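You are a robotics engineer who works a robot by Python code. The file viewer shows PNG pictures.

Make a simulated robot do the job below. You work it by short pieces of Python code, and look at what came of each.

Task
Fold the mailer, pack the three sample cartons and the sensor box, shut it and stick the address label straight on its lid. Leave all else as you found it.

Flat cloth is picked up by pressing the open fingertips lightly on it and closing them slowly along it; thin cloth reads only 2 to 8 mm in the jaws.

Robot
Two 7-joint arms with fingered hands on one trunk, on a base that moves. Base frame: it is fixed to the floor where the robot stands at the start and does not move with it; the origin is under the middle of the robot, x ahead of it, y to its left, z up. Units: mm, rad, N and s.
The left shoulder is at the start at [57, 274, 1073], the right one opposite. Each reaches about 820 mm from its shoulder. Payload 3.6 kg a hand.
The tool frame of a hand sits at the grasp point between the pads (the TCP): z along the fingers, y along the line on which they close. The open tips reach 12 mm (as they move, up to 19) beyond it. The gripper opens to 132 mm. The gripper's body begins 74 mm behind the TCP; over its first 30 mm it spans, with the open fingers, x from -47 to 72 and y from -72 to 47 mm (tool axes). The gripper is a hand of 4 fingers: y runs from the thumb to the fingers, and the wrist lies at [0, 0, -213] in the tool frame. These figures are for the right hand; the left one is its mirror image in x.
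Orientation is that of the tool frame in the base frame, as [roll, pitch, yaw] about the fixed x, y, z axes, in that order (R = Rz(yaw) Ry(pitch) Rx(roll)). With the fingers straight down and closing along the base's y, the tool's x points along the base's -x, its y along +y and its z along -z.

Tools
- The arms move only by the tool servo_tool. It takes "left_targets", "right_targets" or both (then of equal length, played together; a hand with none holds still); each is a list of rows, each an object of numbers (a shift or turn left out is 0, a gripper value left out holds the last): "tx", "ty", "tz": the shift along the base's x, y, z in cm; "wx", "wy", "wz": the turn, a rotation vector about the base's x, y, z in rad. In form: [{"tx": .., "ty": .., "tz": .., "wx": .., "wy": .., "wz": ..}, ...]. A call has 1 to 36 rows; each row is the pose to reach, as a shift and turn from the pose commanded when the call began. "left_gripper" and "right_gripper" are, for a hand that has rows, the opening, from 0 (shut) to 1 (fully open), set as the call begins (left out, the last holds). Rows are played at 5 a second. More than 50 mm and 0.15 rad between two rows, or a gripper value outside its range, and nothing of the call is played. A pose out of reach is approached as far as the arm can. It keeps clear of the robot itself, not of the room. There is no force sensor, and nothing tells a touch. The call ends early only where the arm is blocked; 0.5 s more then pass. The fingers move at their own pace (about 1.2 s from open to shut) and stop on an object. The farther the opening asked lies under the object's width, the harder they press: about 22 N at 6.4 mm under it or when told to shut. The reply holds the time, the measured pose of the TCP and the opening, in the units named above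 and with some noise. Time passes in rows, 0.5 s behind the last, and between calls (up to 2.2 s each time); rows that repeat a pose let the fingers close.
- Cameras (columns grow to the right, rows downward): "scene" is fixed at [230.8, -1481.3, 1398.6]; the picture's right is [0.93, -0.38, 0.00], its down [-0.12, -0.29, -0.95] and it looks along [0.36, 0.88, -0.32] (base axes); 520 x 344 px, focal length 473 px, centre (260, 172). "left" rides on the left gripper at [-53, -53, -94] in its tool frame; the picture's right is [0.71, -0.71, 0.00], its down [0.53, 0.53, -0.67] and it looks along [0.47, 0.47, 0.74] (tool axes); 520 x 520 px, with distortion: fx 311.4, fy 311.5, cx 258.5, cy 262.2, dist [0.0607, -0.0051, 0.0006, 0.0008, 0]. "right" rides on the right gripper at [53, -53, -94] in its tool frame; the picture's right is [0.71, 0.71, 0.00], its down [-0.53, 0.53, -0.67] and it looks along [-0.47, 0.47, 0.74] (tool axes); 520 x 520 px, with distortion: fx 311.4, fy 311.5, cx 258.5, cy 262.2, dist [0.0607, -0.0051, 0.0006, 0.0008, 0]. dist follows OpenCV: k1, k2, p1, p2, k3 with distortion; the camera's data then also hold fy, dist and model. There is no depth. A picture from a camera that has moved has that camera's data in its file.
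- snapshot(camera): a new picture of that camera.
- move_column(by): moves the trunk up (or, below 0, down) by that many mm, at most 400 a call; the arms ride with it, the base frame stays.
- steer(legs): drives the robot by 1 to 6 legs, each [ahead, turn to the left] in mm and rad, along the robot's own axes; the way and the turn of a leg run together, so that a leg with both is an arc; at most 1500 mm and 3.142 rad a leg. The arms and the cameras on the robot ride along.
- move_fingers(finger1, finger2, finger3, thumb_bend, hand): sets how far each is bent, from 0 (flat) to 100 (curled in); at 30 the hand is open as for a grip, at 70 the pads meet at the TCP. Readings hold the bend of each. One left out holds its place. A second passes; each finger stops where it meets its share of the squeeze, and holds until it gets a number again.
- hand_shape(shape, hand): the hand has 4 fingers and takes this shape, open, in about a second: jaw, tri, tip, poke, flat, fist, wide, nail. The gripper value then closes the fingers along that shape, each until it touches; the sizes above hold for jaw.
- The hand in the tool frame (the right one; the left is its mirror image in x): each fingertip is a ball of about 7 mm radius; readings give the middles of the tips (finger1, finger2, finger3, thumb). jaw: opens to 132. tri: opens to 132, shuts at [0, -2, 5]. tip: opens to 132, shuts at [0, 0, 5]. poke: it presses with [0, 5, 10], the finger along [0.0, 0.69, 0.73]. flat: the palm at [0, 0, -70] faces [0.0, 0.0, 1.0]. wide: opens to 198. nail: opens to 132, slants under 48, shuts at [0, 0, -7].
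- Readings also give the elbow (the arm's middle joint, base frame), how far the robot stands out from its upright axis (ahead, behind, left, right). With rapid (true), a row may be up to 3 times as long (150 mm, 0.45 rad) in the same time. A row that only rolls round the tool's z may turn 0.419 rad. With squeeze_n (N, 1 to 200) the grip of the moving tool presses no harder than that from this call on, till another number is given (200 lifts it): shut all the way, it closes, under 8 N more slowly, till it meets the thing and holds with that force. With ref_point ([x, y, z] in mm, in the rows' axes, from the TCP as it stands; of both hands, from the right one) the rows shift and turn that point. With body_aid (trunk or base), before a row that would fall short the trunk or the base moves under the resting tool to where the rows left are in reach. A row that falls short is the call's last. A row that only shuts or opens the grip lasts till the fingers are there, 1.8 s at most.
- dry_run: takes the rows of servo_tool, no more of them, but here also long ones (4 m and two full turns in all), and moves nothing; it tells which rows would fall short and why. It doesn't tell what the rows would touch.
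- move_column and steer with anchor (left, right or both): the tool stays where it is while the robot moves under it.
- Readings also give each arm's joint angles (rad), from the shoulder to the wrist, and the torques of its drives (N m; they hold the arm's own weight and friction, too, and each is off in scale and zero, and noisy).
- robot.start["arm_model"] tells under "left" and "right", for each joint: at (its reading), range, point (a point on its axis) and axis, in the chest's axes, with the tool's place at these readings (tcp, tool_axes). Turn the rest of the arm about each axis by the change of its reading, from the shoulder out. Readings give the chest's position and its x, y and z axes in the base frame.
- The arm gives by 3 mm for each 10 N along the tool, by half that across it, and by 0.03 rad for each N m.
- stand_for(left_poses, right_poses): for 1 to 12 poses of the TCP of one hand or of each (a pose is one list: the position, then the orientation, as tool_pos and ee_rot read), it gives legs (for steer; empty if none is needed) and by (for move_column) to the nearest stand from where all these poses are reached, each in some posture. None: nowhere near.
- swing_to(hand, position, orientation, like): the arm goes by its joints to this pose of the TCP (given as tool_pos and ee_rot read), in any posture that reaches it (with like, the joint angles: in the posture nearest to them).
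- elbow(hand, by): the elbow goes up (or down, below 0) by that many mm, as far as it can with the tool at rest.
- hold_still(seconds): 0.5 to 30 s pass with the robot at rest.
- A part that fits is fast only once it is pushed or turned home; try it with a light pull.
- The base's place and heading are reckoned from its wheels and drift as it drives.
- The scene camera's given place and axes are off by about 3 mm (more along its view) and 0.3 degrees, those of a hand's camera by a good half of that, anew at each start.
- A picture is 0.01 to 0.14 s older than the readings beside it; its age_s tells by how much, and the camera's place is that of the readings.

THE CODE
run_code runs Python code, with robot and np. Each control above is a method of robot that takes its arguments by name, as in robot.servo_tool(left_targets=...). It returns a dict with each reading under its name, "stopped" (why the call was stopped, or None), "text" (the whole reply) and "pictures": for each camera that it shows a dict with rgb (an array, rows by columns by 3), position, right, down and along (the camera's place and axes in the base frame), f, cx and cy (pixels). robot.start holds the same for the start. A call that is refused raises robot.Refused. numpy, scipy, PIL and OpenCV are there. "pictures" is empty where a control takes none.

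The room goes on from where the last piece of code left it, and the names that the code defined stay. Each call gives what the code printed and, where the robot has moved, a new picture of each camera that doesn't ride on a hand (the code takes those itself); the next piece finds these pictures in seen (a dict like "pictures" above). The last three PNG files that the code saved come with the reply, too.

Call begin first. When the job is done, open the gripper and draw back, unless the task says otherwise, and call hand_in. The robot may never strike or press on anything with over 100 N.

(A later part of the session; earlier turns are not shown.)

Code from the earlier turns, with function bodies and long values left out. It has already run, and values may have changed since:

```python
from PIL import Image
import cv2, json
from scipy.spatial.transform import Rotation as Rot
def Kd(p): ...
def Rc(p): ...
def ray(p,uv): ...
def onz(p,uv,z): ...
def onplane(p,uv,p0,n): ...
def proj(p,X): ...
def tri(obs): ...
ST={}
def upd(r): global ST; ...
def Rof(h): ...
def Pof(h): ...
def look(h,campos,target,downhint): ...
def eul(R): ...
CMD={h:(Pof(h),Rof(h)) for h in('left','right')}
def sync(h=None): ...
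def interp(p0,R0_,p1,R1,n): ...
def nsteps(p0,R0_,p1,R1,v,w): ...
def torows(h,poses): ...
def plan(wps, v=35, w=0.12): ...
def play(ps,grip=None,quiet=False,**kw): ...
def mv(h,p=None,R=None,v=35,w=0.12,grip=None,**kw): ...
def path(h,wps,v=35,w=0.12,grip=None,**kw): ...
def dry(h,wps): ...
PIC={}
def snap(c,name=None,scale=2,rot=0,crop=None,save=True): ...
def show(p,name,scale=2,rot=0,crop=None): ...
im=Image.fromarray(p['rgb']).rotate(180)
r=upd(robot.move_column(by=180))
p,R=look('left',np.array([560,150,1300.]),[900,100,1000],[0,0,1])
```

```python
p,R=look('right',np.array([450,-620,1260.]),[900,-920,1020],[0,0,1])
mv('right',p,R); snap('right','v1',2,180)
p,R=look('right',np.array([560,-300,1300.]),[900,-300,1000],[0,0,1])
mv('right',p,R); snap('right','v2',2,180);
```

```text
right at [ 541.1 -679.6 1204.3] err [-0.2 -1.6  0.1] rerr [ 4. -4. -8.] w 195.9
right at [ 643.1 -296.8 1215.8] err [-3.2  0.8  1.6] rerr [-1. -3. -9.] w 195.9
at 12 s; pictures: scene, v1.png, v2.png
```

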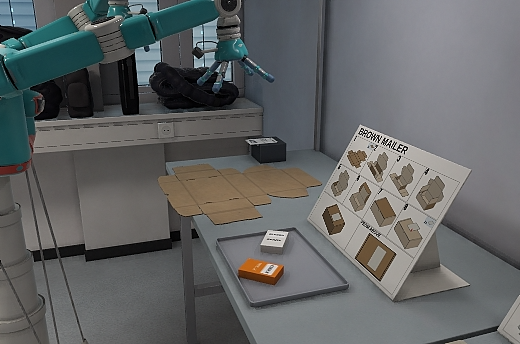

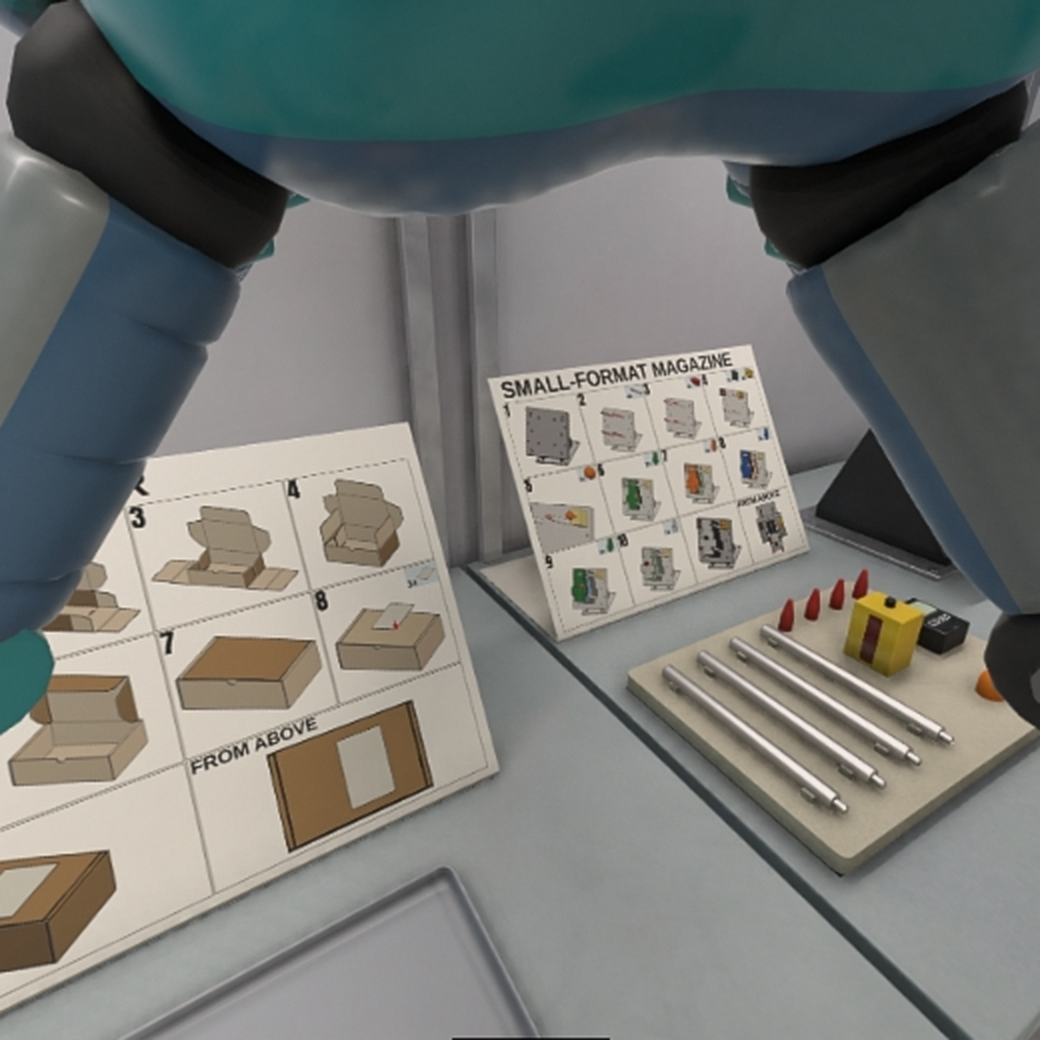

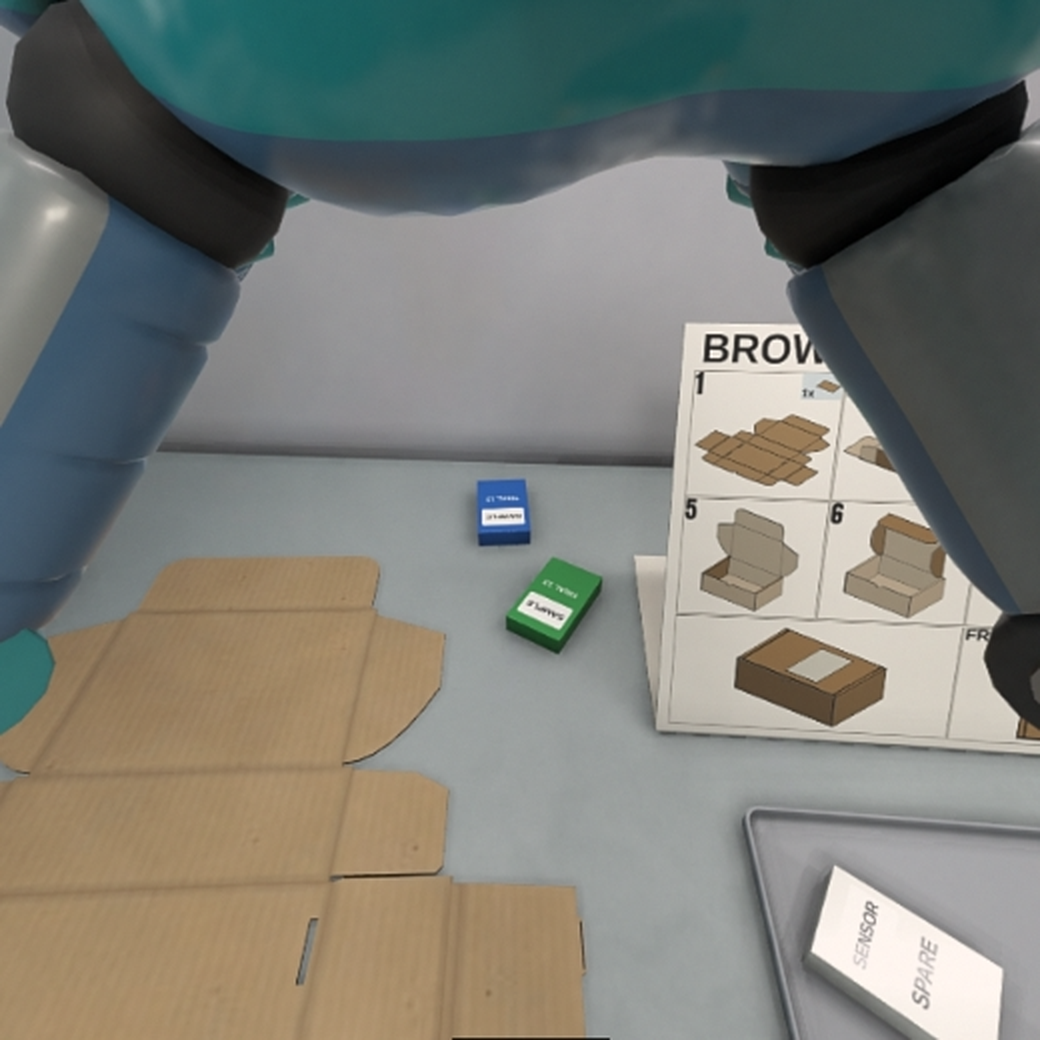

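```python
p,R=look('right',np.array([480,-150,1300.]),[800,-60,950],[0,0,1])
mv('right',p,R) if False else None
dry('right',[(p,R)])
upd(robot.hand_shape(shape='wide',hand='left'))
for cp,tg,dh in [([560,200,1300.],[900,100,1000],[0,0,1]),([560,250,1300.],[800,50,1000],[0,0,1]),([620,260,1300.],[720,20,1000],[0,0,1]),([620,200,1300.],[660,0,900],[0,-1,0])]:
    p,R=look('left',np.array(cp),tg,dh)
    print(p,R[:,2].round(2).tolist())
    dry('left',[(p,R)])
```

```text
every row is in reach
right fingertips at the last pose, as now bent (base frame): [[464.0, -75.0, 1224.0], [606.0, -35.0, 1229.0], [645.0, -177.0, 1229.0], [503.0, -217.0, 1225.0]]
[ 643.3  174.2 1218.4] [0.13, -0.04, -0.99]
left hand would fall short: row 1 (row 1: joint 7 at its end (1 is at the shoulder); short by 55.0 mm and 0.541 rad; the last pose is in reach with the trunk moved by 50.0 mm; with body_aid the robot looks for a place from which the rows are in reach)
left fingertips at the last pose, as now bent (base frame): [[549.0, 124.0, 1230.0], [689.0, 83.0, 1249.0], [731.0, 225.0, 1249.0], [591.0, 266.0, 1230.0]]
[ 622.2  196.6 1213.1] [0.06, -0.05, -1.0]
left hand would fall short: row 1 (row 1: joint 7 at its end (1 is at the shoulder); short by 71.0 mm and 0.873 rad; another posture of the arm reaches the last pose; with body_aid the robot looks for a place from which the rows are in reach)
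left fingertips at the last pose, as now bent (base frame): [[517.0, 187.0, 1229.0], [630.0, 94.0, 1239.0], [724.0, 207.0, 1239.0], [611.0, 300.0, 1230.0]]
[ 647.2  191.6 1206. ] [-0.0, 0.02, -1.0]
left hand would fall short: row 1 (row 1: the arm is stretched; short by 48.0 mm and 0.471 rad; no clear posture reaches the last pose from here; it does with the base 100.0 mm ahead and 0.0 to the left; it does with the tool turned by [0.209, -0.489, -0.017] rad about the base axes; with body_aid the robot looks for a place from which the rows are in reach)
left fingertips at the last pose, as now bent (base frame): [[550.0, 230.0, 1229.0], [607.0, 95.0, 1226.0], [743.0, 151.0, 1225.0], [686.0, 287.0, 1229.0]]
[ 629.7  152.2 1191. ] [0.1, 0.27, -0.96]
left hand would fall short: row 1 (row 1: the arm is stretched; short by 11.0 mm and 0.105 rad; the last pose is in reach with the trunk moved by 50.0 mm; with body_aid the robot looks for a place from which the rows are in reach)
left fingertips at the last pose, as now bent (base frame): [[552.0, 218.0, 1224.0], [556.0, 76.0, 1184.0], [702.0, 76.0, 1199.0], [698.0, 218.0, 1239.0]]
at 13 s; pictures: scene
```

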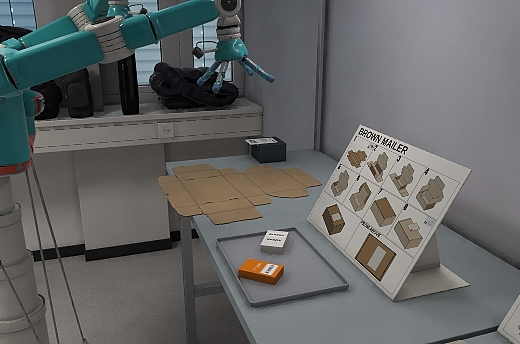

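```python
p,R=look('left',np.array([580,260,1290.]),[680,60,900],[0,-1,0])
dry('left',[(p,R)])
mv('left',p,R); snap('left','v3',2,180)
def ortho(p,z,x0,x1,y0,y1,s=2.0,name='ortho',grid=50):
    xs=np.arange(x1,x0,-1/s); ys=np.arange(y1,y0,-1/s)
    X,Y=np.meshgrid(xs,ys,indexing='ij')
    P=np.stack([X,Y,np.full_like(X,z)],-1).reshape(-1,3)
    Xc=(P-np.array(p['position']))@Rc(p); K,d=Kd(p)
    a=Xc[:,0]/Xc[:,2]; b=Xc[:,1]/Xc[:,2]; r2=a*a+b*b; k=1+d[0]*r2+d[1]*r2*r2
    u=(a*k+2*d[2]*a*b+d[3]*(r2+2*a*a))*K[0,0]+K[0,2]; v=(b*k+d[2]*(r2+2*b*b)+2*d[3]*a*b)*K[1,1]+K[1,2]
    u[(Xc[:,2]<1)|(r2>3)]=-10
    im=cv2.remap(p['rgb'],u.reshape(X.shape).astype(np.float32),v.reshape(X.shape).astype(np.float32),cv2.INTER_CUBIC)
    im=np.ascontiguousarray(im)
    if grid:
        for gx in range(int(np.ceil(x0/grid))*grid,int(x1),grid):
            cv2.putText(im,str(gx),(2,int((x1-gx)*s)-2),0,0.45,(255,0,0),1)
            for gy in range(int(np.ceil(y0/grid))*grid,int(y1),grid):
                cv2.drawMarker(im,(int((y1-gy)*s),int((x1-gx)*s)),(255,0,0),cv2.MARKER_CROSS,7,1)
        for gy in range(int(np.ceil(y0/grid))*grid,int(y1),grid):
            cv2.putText(im,str(gy),(int((y1-gy)*s)-14,12),0,0.45,(255,0,0),1)
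    Image.fromarray(im).save(name+'.png'); return im
p,R=look('right',np.array([480,-150,1300.]),[800,-60,950],[0,0,1])
mv('right',p,R); snap('right','v4',2,180)
ortho(PIC['v4'],849,450,1100,-400,300,2);
```

```text
every row is in reach
left fingertips at the last pose, as now bent (base frame): [[525.0, 278.0, 1204.0], [535.0, 136.0, 1166.0], [677.0, 137.0, 1202.0], [667.0, 278.0, 1242.0]]
left at [ 603.8  212.1 1187.5] err [-2.2 -0.2  3.9] rerr [5. 6. 3.] w 195.8
right at [ 556.7 -126.8 1209.1] err [ 1.8 -0.3  2.1] rerr [-0. -9. -7.] w 195.9
at 20 s; pictures: scene, v3.png, v4.png, ortho.png
```

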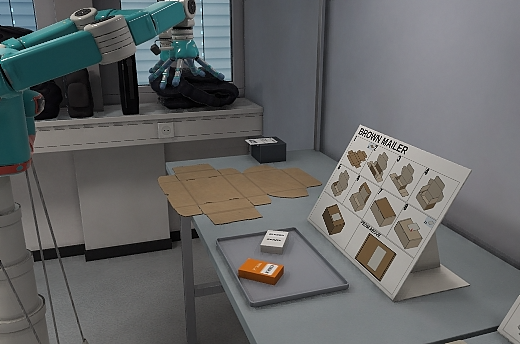

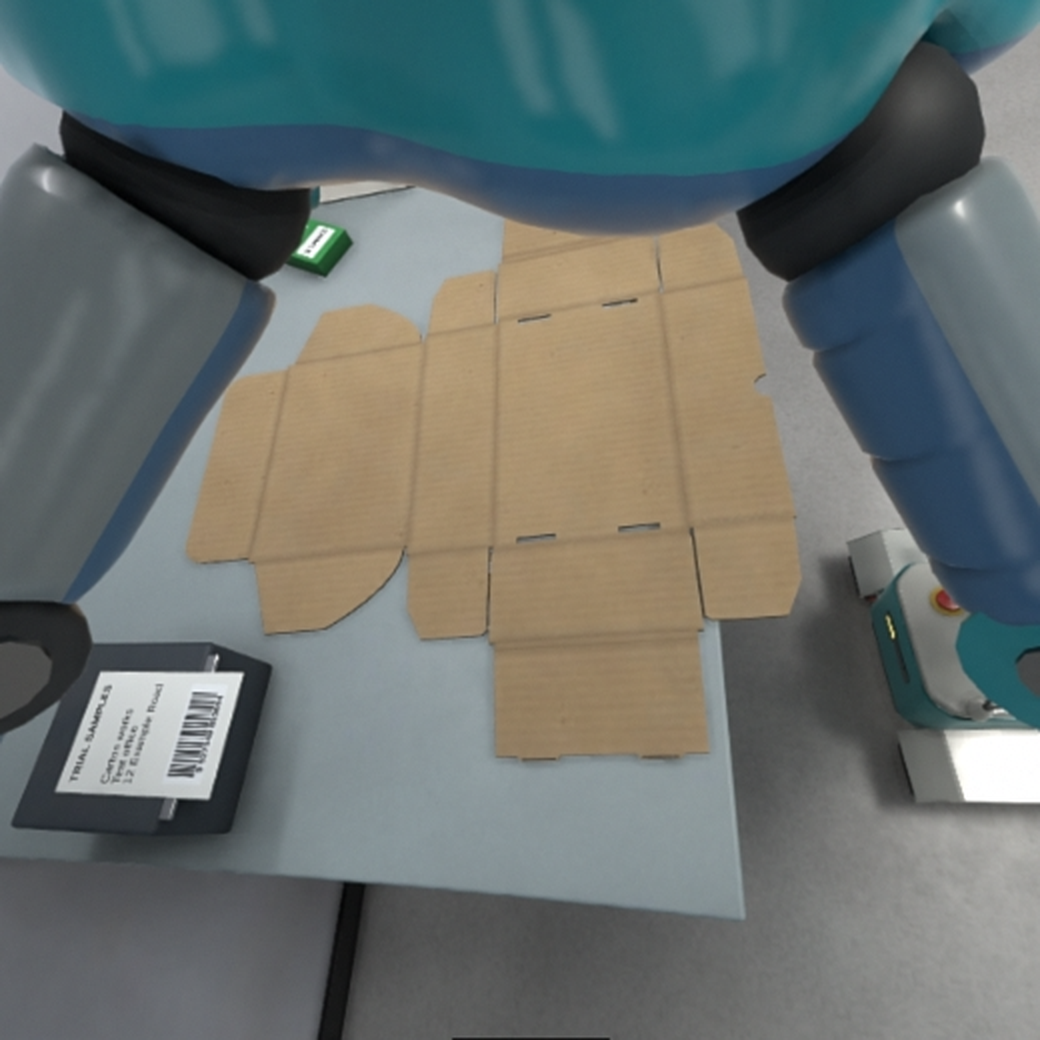

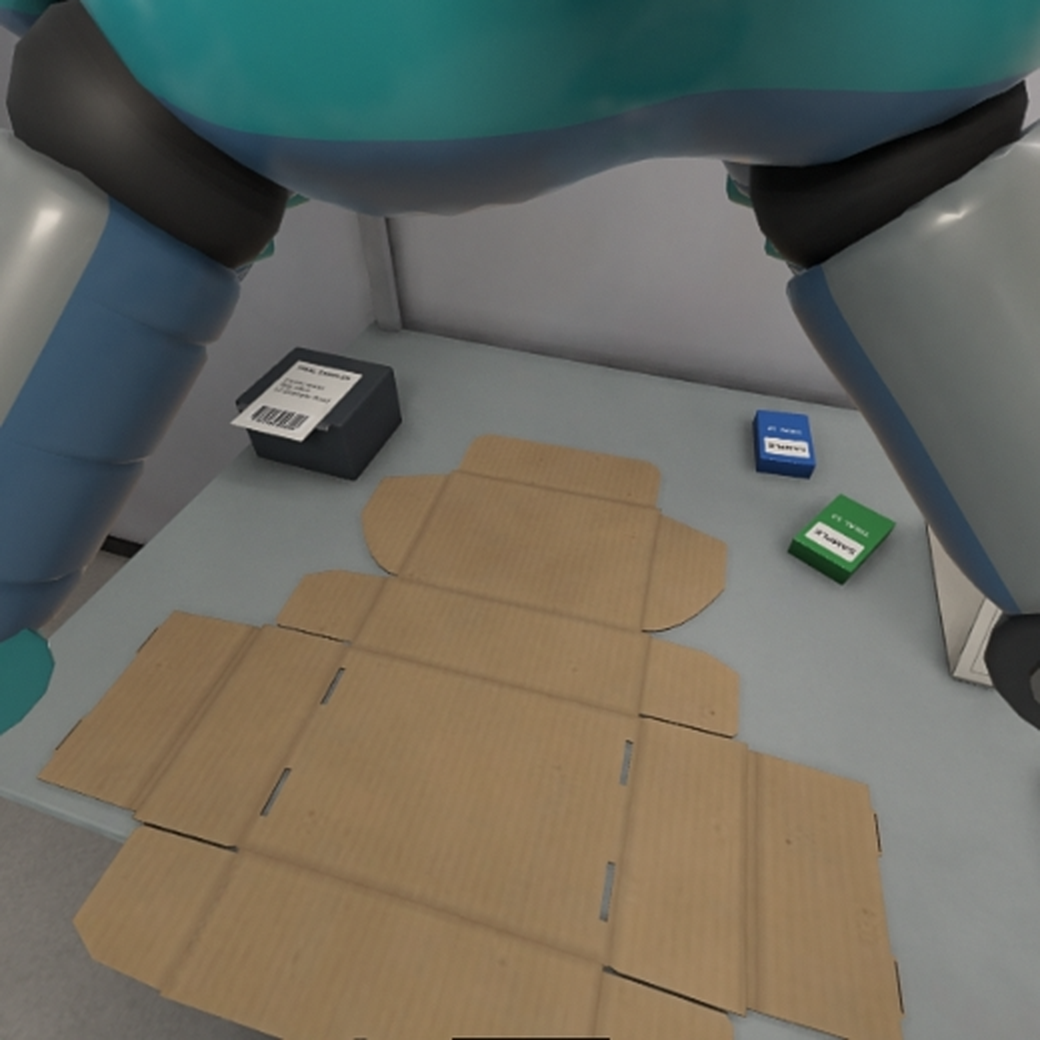

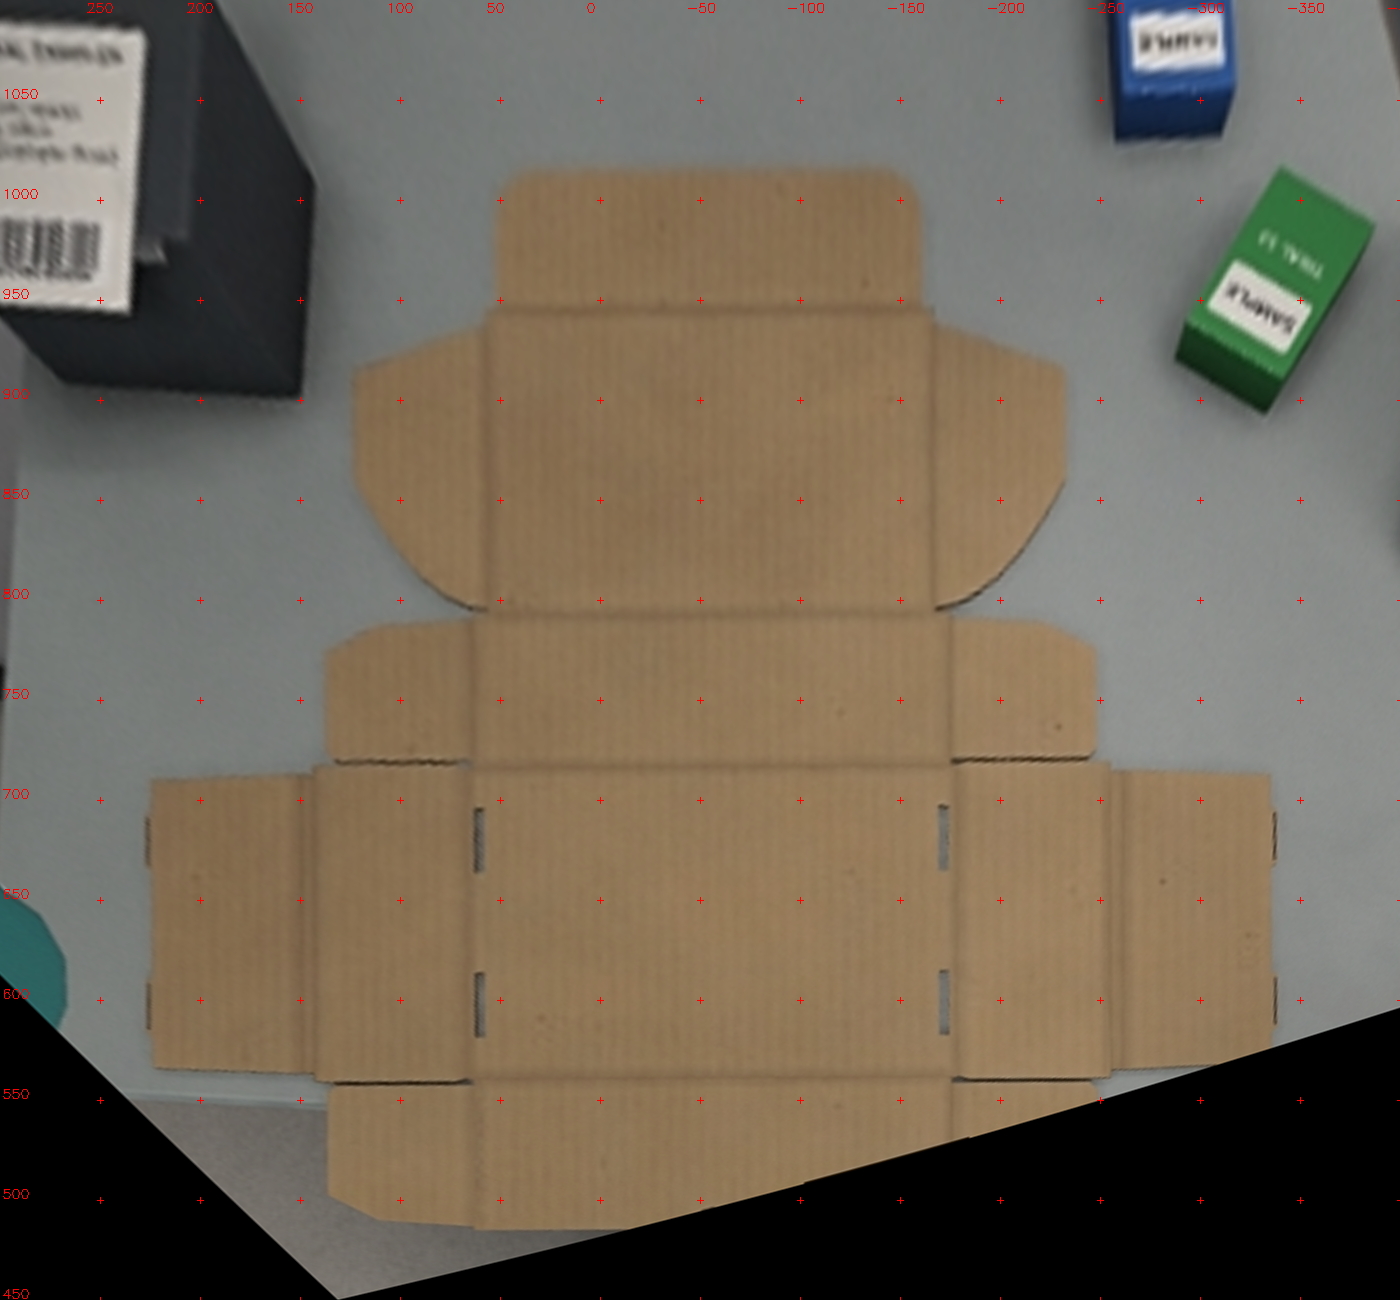

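```python
ortho(PIC['v3'],849,450,1100,-400,300,2);
RD=np.diag([-1.,1,-1])
def Rz(a): return Rot.from_euler('z',a,degrees=True).as_matrix()
def Ry(a): return Rot.from_euler('y',a,degrees=True).as_matrix()
def Rx(a): return Rot.from_euler('x',a,degrees=True).as_matrix()
# arm model
AM=robot.start['arm_model']
def fk(h,q,chest=None):
    m=AM[h]; R=np.eye(3); t=np.zeros(3); pts=[]
    for i in range(7):
        a=np.array(m['axis'][i]); a/=np.linalg.norm(a); c=np.array(m['point'][i])
        pts.append(R@c+t)
        Ri=Rot.from_rotvec(a*(q[i]-m['at'][i])).as_matrix()
        t=R@(c-Ri@c)+t; R=R@Ri
    p=R@np.array(m['tcp'])+t; Rt=R@np.array(m['tool_axes']).T
    cp,ca=chest if chest else (np.array(ST['chest position']),np.array(ST['chest axes']).T)
    return cp+ca@p,ca@Rt,[cp+ca@x for x in pts]
for h in('left','right'):
    p,R,pts=fk(h,ST[h+'_joint angles']); print(p-Pof(h),np.round(Rot.from_matrix(R@Rof(h).T).as_rotvec()*1000),ST[h+'_joint angles'],np.array(pts),ST[h+'_elbow'])
for b in [0,15,30,40,50,60,70,80,90,100]:
    r=upd(robot.move_fingers(finger1=0,finger2=b,finger3=0,thumb_bend=0,hand='left'))
    print(b,r['left_bend'],r['left_fingertips'][1])
```

```text
[-1.1 -0.3  2.5] [-2. -2. -2.] [1.894, 0.686, -1.581, 1.093, -1.504, 1.607, 1.571] [[  23.2  215.4 1230.1]
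 [  42.5  275.6 1255.3]
 [ 125.1  301.1 1291.2]
 [ 328.2  333.8 1370.1]
 [ 413.   289.7 1384.5]
 [ 554.8  154.7 1389.1]
 [ 567.8  169.6 1337.7]] [328.3, 332.5, 1370.5]
[-1.2  1.2  1.9] [ 0. -1. -1.] [1.808, 0.6, -1.23, 1.019, -1.393, 1.785, 2.915] [[  23.2 -213.8 1230.1]
 [  42.9 -274.4 1253.6]
 [ 130.1 -294.6 1281.1]
 [ 339.2 -313.4 1348.1]
 [ 419.6 -267.6 1376.1]
 [ 547.4 -127.1 1423.7]
 [ 549.5 -126.6 1368.7]] [339.3, -315.8, 1348.2]
0 [0.0, 0.0, 0.0, 2.0] [0.0, 99.3, -11.8]
15 [0.0, 15.0, 0.0, 1.0] [0.0, 88.2, -3.1]
30 [0.0, 30.0, 0.0, 1.0] [0.8, 72.7, 4.6]
40 [0.0, 38.0, 0.0, 1.0] [-0.2, 60.3, 5.8]
50 [0.0, 50.0, 0.0, 1.0] [0.1, 39.7, 4.8]
60 [0.0, 60.0, 0.0, 1.0] [-0.3, 23.7, 4.7]
70 [0.0, 69.0, 0.0, 1.0] [-0.3, 6.4, 5.3]
80 [0.0, 80.0, 0.0, 1.0] [0.1, -6.6, -6.5]
90 [0.0, 89.0, 0.0, 1.0] [-0.1, -16.1, -20.9]
100 [0.0, 100.0, 0.0, 1.0] [-0.9, -16.4, -37.4]
at 30 s; pictures: scene, ortho.png
```

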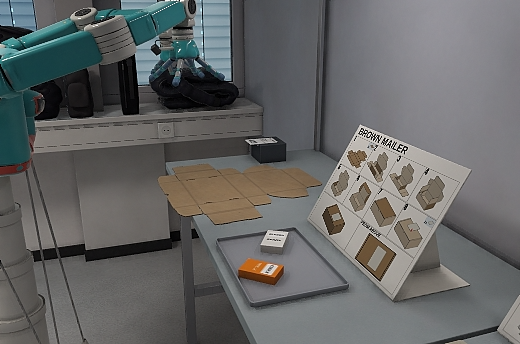

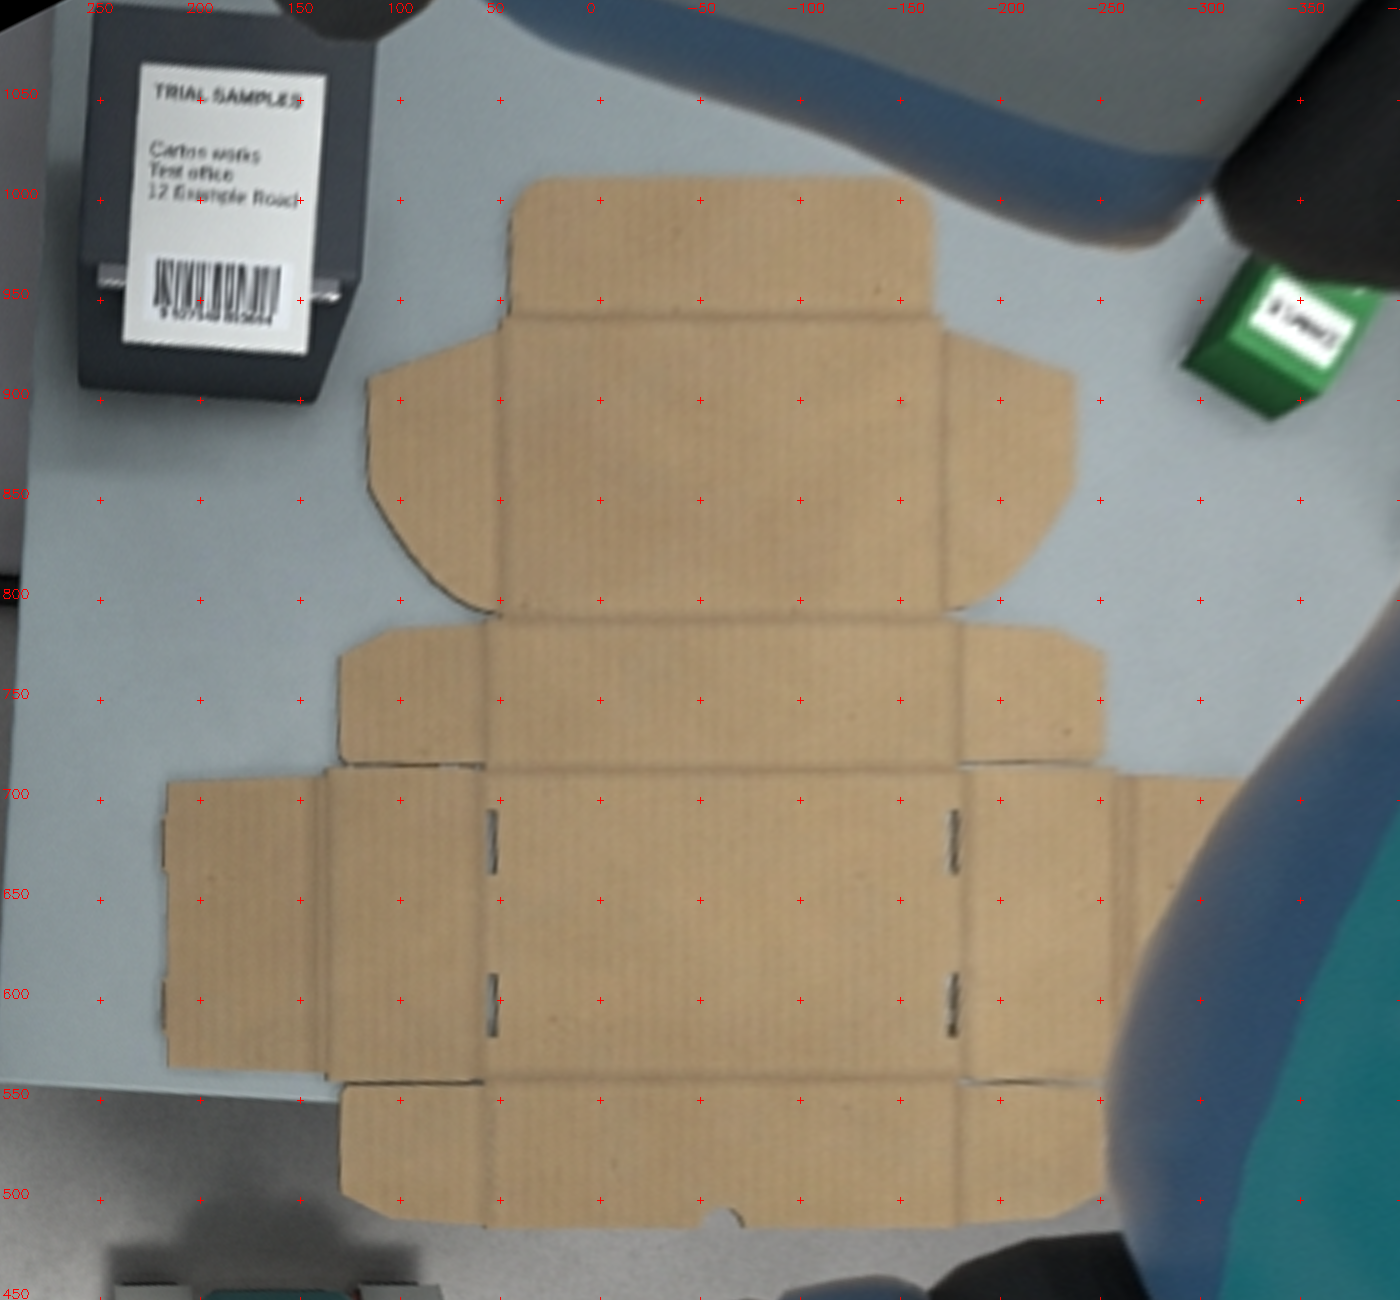

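```python
from scipy.optimize import least_squares
def rodr(a,t):
    K=np.array([[0,-a[2],a[1]],[a[2],0,-a[0]],[-a[1],a[0],0]]); return np.eye(3)+np.sin(t)*K+(1-np.cos(t))*K@K
AMX={h:(np.array(AM[h]['axis'])/np.linalg.norm(AM[h]['axis'],axis=1)[:,None],np.array(AM[h]['point']),np.array(AM[h]['at']),np.array(AM[h]['range']),np.array(AM[h]['tcp']),np.array(AM[h]['tool_axes']).T) for h in AM}
def fkj(h,q,chest=None):
    ax,pt,at,rg,tcp,ta=AMX[h]
    cp,ca=chest if chest else (np.array(ST['chest position']),np.array(ST['chest axes']).T)
    R=ca.copy(); t=cp.copy(); P=[];A=[]
    for i in range(7):
        P.append(R@pt[i]+t); A.append(R@ax[i])
        Ri=rodr(ax[i],q[i]-at[i]); t=R@(pt[i]-Ri@pt[i])+t; R=R@Ri
    p=R@tcp+t; P=np.array(P);A=np.array(A)
    J=np.vstack([np.cross(A,p-P).T,A.T])
    return p,R@ta,P,J
def ik(h,p,R,q0=None,chest=None,it=60):
    rg=AMX[h][3]; q=np.array(ST[h+'_joint angles'] if q0 is None else q0,float)
    W=np.array([1,1,1,200,200,200.])
    for k in range(it):
        pp,RR,P,J=fkj(h,q,chest)
        e=np.r_[p-pp,Rot.from_matrix(R@RR.T).as_rotvec()]*W
        if np.linalg.norm(e)<0.5: break
        Jw=J*W[:,None]; act=np.ones(7)
        for _ in range(3):
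            Ja=Jw*act; dq=Ja.T@np.linalg.solve(Ja@Ja.T+100*np.eye(6),e)
            bad=((q<=rg[:,0]+0.031)&(dq<0))|((q>=rg[:,1]-0.031)&(dq>0))
            if not bad.any(): break
            act[bad]=0
        dq*=min(1,0.3/(np.abs(dq).max()+1e-9)); q=np.clip(q+dq,rg[:,0]+0.03,rg[:,1]-0.03)
    return q,np.linalg.norm(e),P
def ikall(h,p,R,chest=None,n=25,pr=True):
    rg=AMX[h][3]; rs=np.random.RandomState(0); out=[]
    for i in range(n):
        q0=rs.uniform(rg[:,0]*0.7+0.3*rg[:,1],rg[:,1]*0.7+0.3*rg[:,0]); q0[6]=rs.uniform(-2.5,2.5)
        q,e,P=ik(h,np.array(p,float),R,q0,chest)
        if e<1: out.append((np.minimum(q-rg[:,0],rg[:,1]-q).min(),q,P[3]))
    out.sort(key=lambda x:-x[0])
    if pr:
        for m,q,el in out[:4]: print(round(m,2),np.round(q,2).tolist(),el)
    return out
mv('left',[520,190,1200],RD@Rz(0))
print(ST['left_joint angles'])
p,R=look('right',np.array([480,-110,1230.]),[520,190,1280],[0,0,1])
print(p,R[:,2]); ikall('right',p,R); dry('right',[(p,R)])
```

```text
left at [ 518.7  190.1 1205.1] err [-1.3  0.1  5.1] rerr [ 4. -4. -2.] w 124.3
[1.803, 0.852, -1.326, 1.321, -1.265, 1.74, -0.696]
[ 493.6   10.3 1242.7] [ 0.1  0.8 -0.5]
0.89 [1.37, 0.72, -0.78, 1.63, 1.82, -1.04, -1.1] [ 333.4 -394.  1238.5]
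0.89 [1.39, 0.74, -0.82, 1.63, 1.85, -1.01, -1.11] [ 332.5 -396.7 1245. ]
0.88 [1.43, 0.78, -0.9, 1.63, -1.23, 0.95, 2.01] [ 329.8 -402.4 1261.1]
0.88 [1.51, 0.83, -1.03, 1.63, -1.12, 0.86, 1.96] [ 325.3 -408.2 1284.5]
every row is in reach
right fingertips at the last pose, as now bent (base frame): [[414.0, -33.0, 1192.0], [424.0, 45.0, 1316.0], [570.0, 25.0, 1316.0], [560.0, -54.0, 1191.0]]
at 35 s; pictures: scene
```

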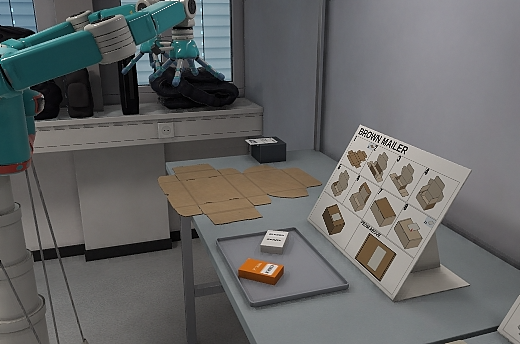

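```python
p,R=look('right',np.array([520,-120,1230.]),[520,190,1290],[0,0,1])
mv('right',p,R)
ims=[];HP={}
def handshot(tag):
    pp=snap('right','h_'+tag,save=False); HP[tag]=(pp,Pof('left'),Rof('left'),ST['left_fingertips'])
    im=Image.fromarray(pp['rgb']).rotate(180).crop((130,190,390,400)).resize((650,525),Image.LANCZOS); ims.append(np.array(im)); print(tag,ST['left_bend'],ST['left_fingertips'],ST['left_grip_width'])
handshot('b100')
for sh in ['jaw','flat','poke','tip','nail']:
    upd(robot.hand_shape(shape=sh,hand='left')); handshot(sh)
Image.fromarray(np.vstack([np.hstack(ims[:3]),np.hstack(ims[3:])])).save('hands.png')
show(HP['jaw'][0],'full',2,180)
```

```text
right at [ 519.2    1.8 1247.5] err [1.6 1.2 1.5] rerr [ 1.  3. -4.] w 195.9
b100 [0.0, 100.0, 0.0, 1.0] [[-99.0, -0.6, -11.7], [0.7, -16.6, -38.5], [99.3, 0.6, -11.9], [-0.3, -97.1, -12.1]] 124.3
jaw [28.0, 33.0, 28.0, 30.0] [[-73.9, -0.1, 4.9], [-0.2, 67.2, 8.4], [74.7, -0.1, 5.8], [-0.2, -72.6, 5.0]] 131.9
flat [57.0, 55.0, 57.0, 71.0] [[-20.3, 0.2, 13.4], [0.2, 25.1, 13.5], [20.3, -0.6, 13.1], [0.2, 17.8, -3.3]] 0.1
poke [77.0, 76.0, 76.0, 92.0] [[-17.2, -0.2, -23.4], [0.0, 17.3, -23.2], [15.7, 0.4, -22.8], [0.1, 1.3, 4.8]] 0.1
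tip [14.0, 31.0, 12.0, 30.0] [[-89.2, -0.3, -3.5], [0.5, 70.4, 6.4], [90.6, 0.1, -5.2], [-0.3, -69.5, 6.9]] 131.0
nail [6.0, 30.0, 6.0, 31.0] [[-95.9, 0.0, -9.1], [1.1, 72.8, 5.4], [94.7, 0.0, -7.5], [0.5, -73.4, 5.5]] 130.9
at 43 s; pictures: scene, hands.png, full.png
```

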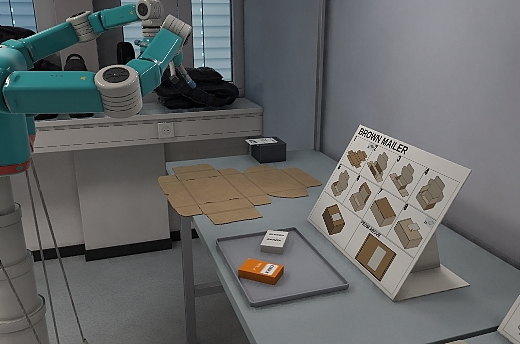

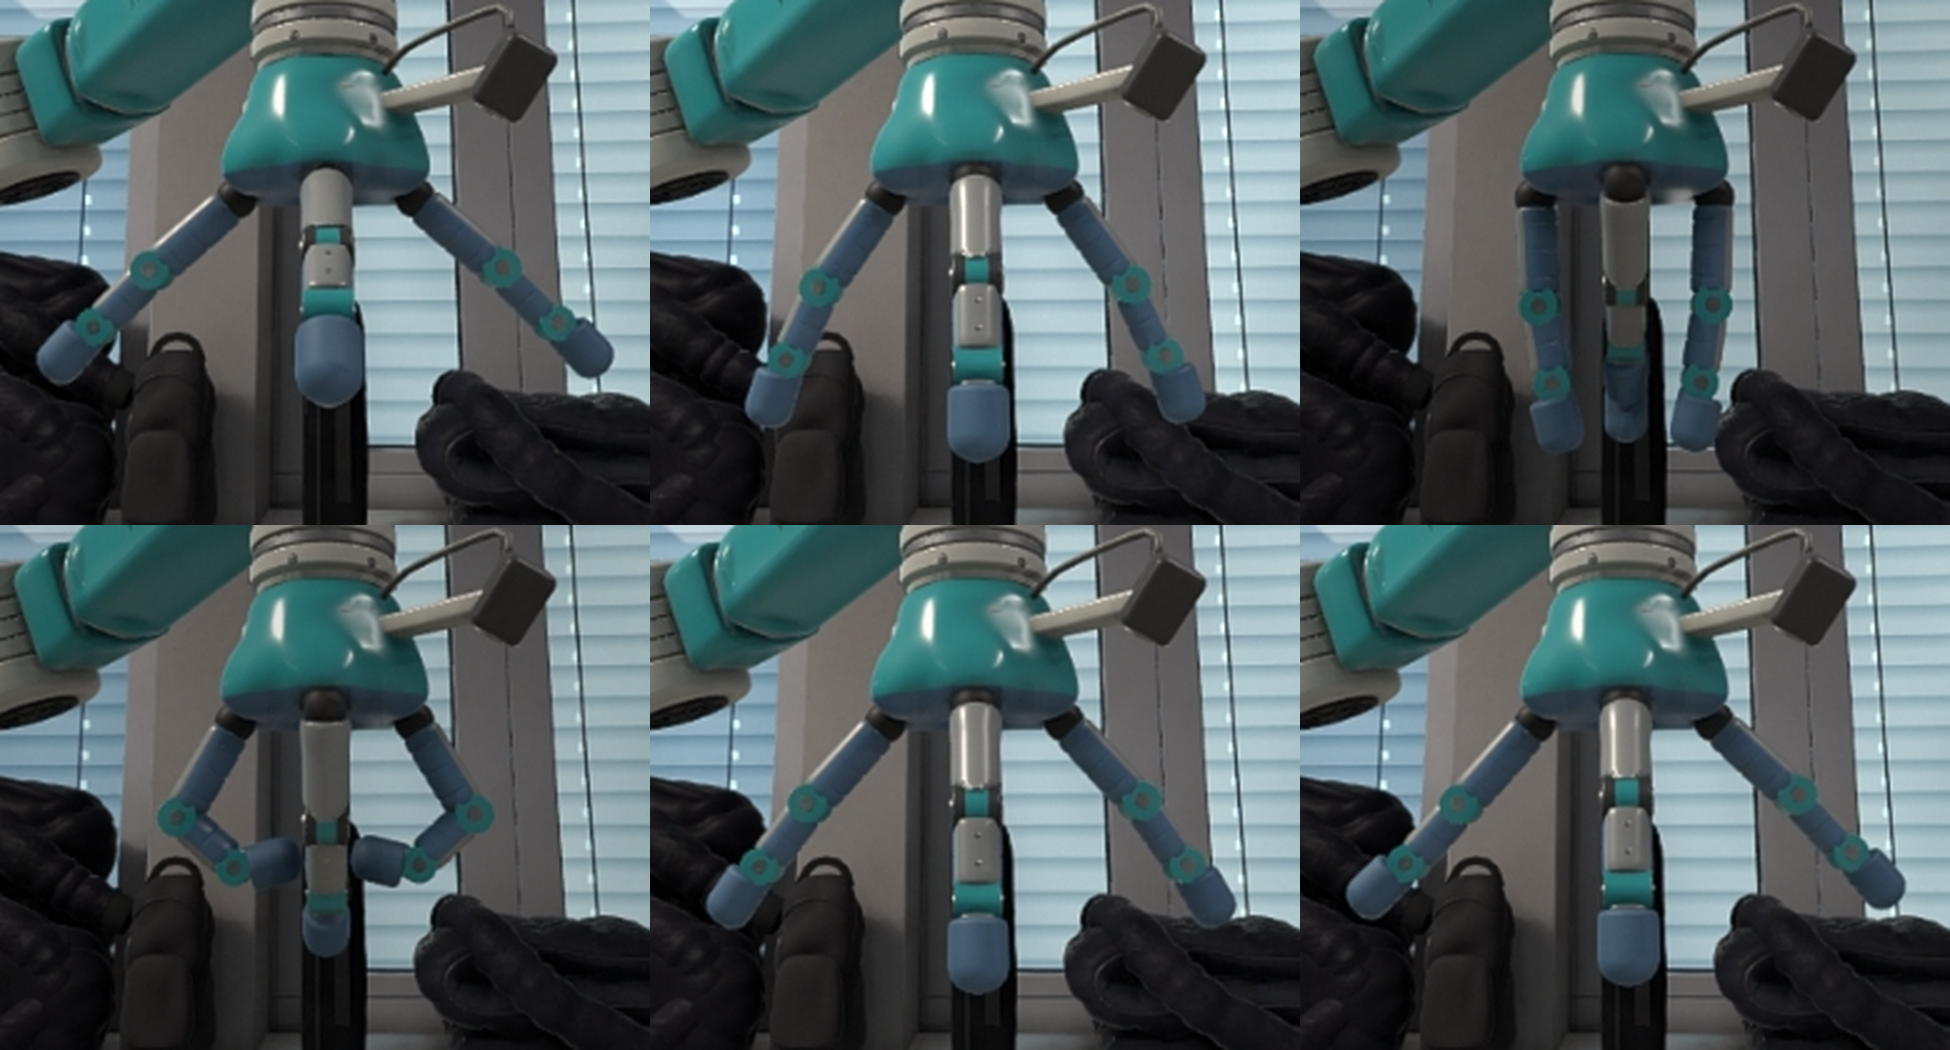

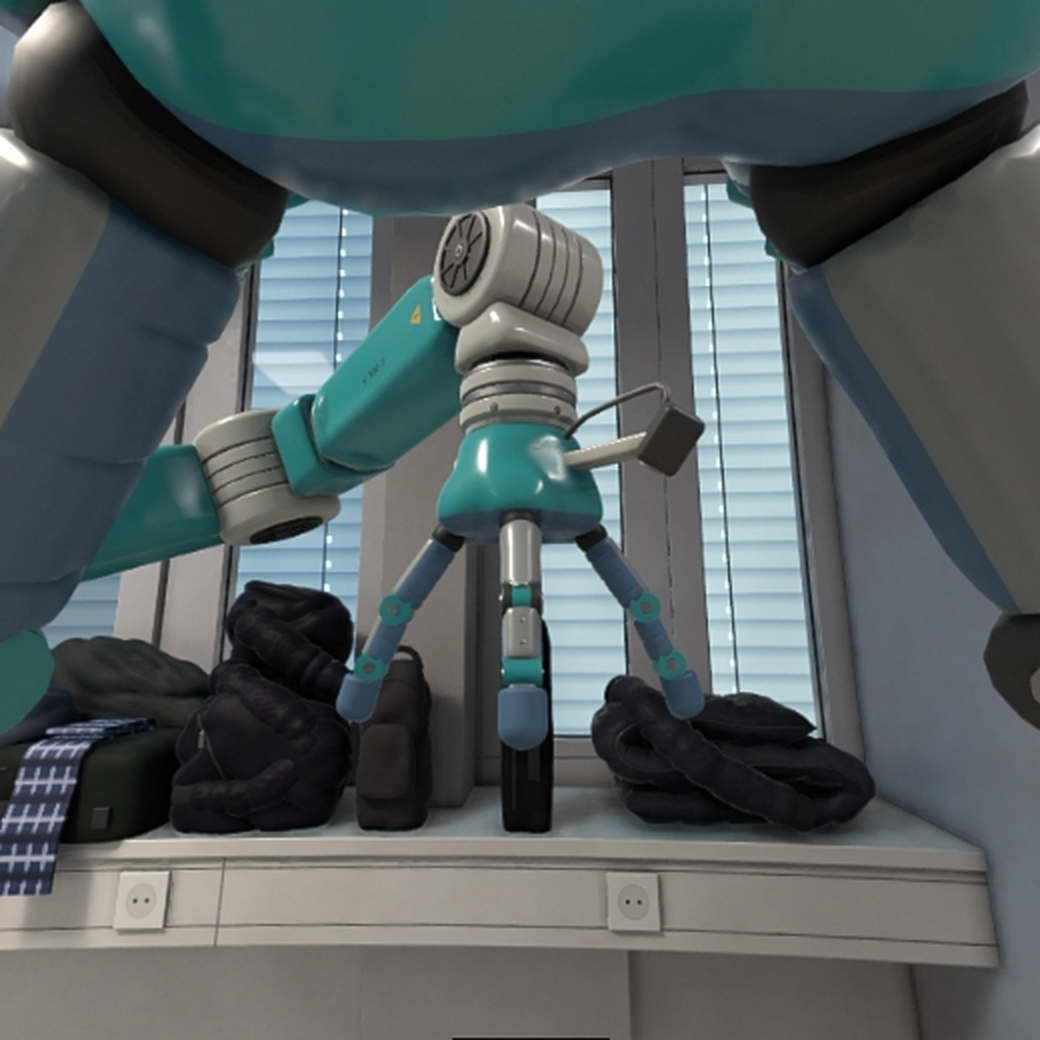

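```python
def planeview(p,o,ex,ey,a0,a1,b0,b1,s=3,grid=20):
    # image right = ex (a), image up = ey (b)
    A,B=np.meshgrid(np.arange(a0,a1,1/s),np.arange(b1,b0,-1/s))
    P=np.array(o,float)+A[...,None]*np.array(ex,float)+B[...,None]*np.array(ey,float)
    Xc=(P.reshape(-1,3)-np.array(p['position']))@Rc(p); K,d=Kd(p)
    a=Xc[:,0]/Xc[:,2]; b=Xc[:,1]/Xc[:,2]; r2=a*a+b*b; k=1+d[0]*r2+d[1]*r2*r2
    u=(a*k+2*d[2]*a*b+d[3]*(r2+2*a*a))*K[0,0]+K[0,2]; v=(b*k+d[2]*(r2+2*b*b)+2*d[3]*a*b)*K[1,1]+K[1,2]
    u[(Xc[:,2]<1)|(r2>3)]=-10
    im=np.ascontiguousarray(cv2.remap(p['rgb'],u.reshape(A.shape).astype(np.float32),v.reshape(A.shape).astype(np.float32),cv2.INTER_CUBIC))
    if grid:
        ga=range(int(np.ceil(a0/grid))*grid,int(a1),grid); gb=range(int(np.ceil(b0/grid))*grid,int(b1),grid)
        for x in ga:
            cv2.putText(im,str(x),(int((x-a0)*s)-10,12),0,0.4,(255,255,0),1)
            for y in gb: cv2.drawMarker(im,(int((x-a0)*s),int((b1-y)*s)),(255,0,0),cv2.MARKER_CROSS,5,1)
        for y in gb: cv2.putText(im,str(y),(1,int((b1-y)*s)+4),0,0.4,(255,255,0),1)
    return im
mv('left',None,Rz(90)@RD)
ims=[]
def handshot(tag):
    pp=snap('right','h_'+tag,save=False); R=Rof('left')
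    ims.append(planeview(pp,Pof('left'),-R[:,1],-R[:,2],-110,110,-30,130,3)); print(tag,ST['left_bend'],ST['left_fingertips'],ST['left_grip_width'])
def grip(h,g,n=6,**kw): return play({h:[CMD[h]]*n},{h:g},quiet=True,**kw)
grip('left',0.3); handshot('nail.3')
grip('left',0.0); handshot('nail0')
upd(robot.hand_shape(shape='tip',hand='left')); grip('left',0.3); handshot('tip.3')
grip('left',0.0); handshot('tip0')
upd(robot.hand_shape(shape='poke',hand='left')); upd(robot.hold_still(seconds=1)); handshot('poke')
upd(robot.hand_shape(shape='flat',hand='left')); upd(robot.hold_still(seconds=1)); handshot('flat')
Image.fromarray(np.vstack([np.hstack(ims[:3]),np.hstack(ims[3:])])).save('hands.png')
ims=[]
upd(robot.hand_shape(shape='jaw',hand='left'))
for b in [0,30,50,60,70,100]:
    upd(robot.move_fingers(finger1=0,finger2=b,finger3=0,thumb_bend=0 if b>70 else b,hand='left')); upd(robot.hold_still(seconds=0.5)); handshot('b%d'%b)
Image.fromarray(np.vstack([np.hstack(ims[:3]),np.hstack(ims[3:])])).save('hands2.png')
```

```text
left at [ 519.3  189.  1204.6] err [-0.7 -1.   4.6] rerr [ 5.  5. -0.] w 130.9
nail.3 [7.0, 62.0, 8.0, 51.0] [[-94.5, 0.2, -6.6], [0.1, 26.7, -6.8], [93.0, 0.4, -4.9], [1.0, -26.4, -7.2]] 39.0
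nail0 [22.0, 77.0, 26.0, 89.0] [[-81.5, -0.4, 1.9], [0.3, 1.8, -7.9], [76.6, 0.3, 4.6], [0.0, -4.8, -7.2]] 0.0
tip.3 [6.0, 58.0, 9.0, 57.0] [[-95.8, 0.9, -9.1], [-0.5, 25.9, 4.5], [91.9, -0.2, -6.1], [-0.1, -26.7, 5.3]] 40.1
tip0 [24.0, 72.0, 19.0, 70.0] [[-78.7, -0.3, 3.1], [-0.2, 2.9, 4.8], [81.9, 0.0, 1.2], [0.5, -3.5, 4.8]] 0.0
poke [77.0, 77.0, 76.0, 90.0] [[-19.3, -0.1, -26.7], [0.5, 19.4, -26.7], [19.4, 0.1, -26.7], [-1.0, -0.3, 6.1]] 0.0
flat [60.0, 53.0, 59.0, 75.0] [[-16.1, 0.0, 11.5], [0.1, 26.8, 13.2], [17.9, 0.1, 12.9], [0.6, 19.2, -3.2]] 126.0
b0 [0.0, 0.0, 0.0, 3.0] [[-100.6, 0.7, -14.0], [0.3, 99.9, -13.6], [100.1, 0.2, -12.6], [-0.5, -97.8, -11.8]] 125.3
b30 [0.0, 30.0, 0.0, 30.0] [[-100.6, 0.7, -14.0], [-0.5, 73.6, 5.0], [100.1, 0.2, -12.6], [0.3, -72.2, 5.2]] 110.2
b50 [0.0, 48.0, 0.0, 50.0] [[-100.6, 0.7, -14.0], [-0.3, 41.6, 7.3], [100.1, 0.2, -12.6], [-0.1, -40.0, 5.1]] 94.9
b60 [0.0, 60.0, 0.0, 61.0] [[-100.6, 0.7, -14.0], [0.4, 23.9, 4.3], [100.1, 0.2, -12.6], [-0.7, -23.2, 6.6]] 90.0
b70 [0.0, 70.0, 0.0, 70.0] [[-100.6, 0.7, -14.0], [0.4, 6.8, 4.9], [100.1, 0.2, -12.6], [0.0, -6.0, 5.5]] 87.7
b100 [0.0, 91.0, 0.0, 8.0] [[-100.6, 0.7, -14.0], [0.5, -18.1, -22.5], [100.1, 0.2, -12.6], [0.5, -95.1, -9.7]] 123.3
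at 75 s; pictures: scene, hands.png, hands2.png
```

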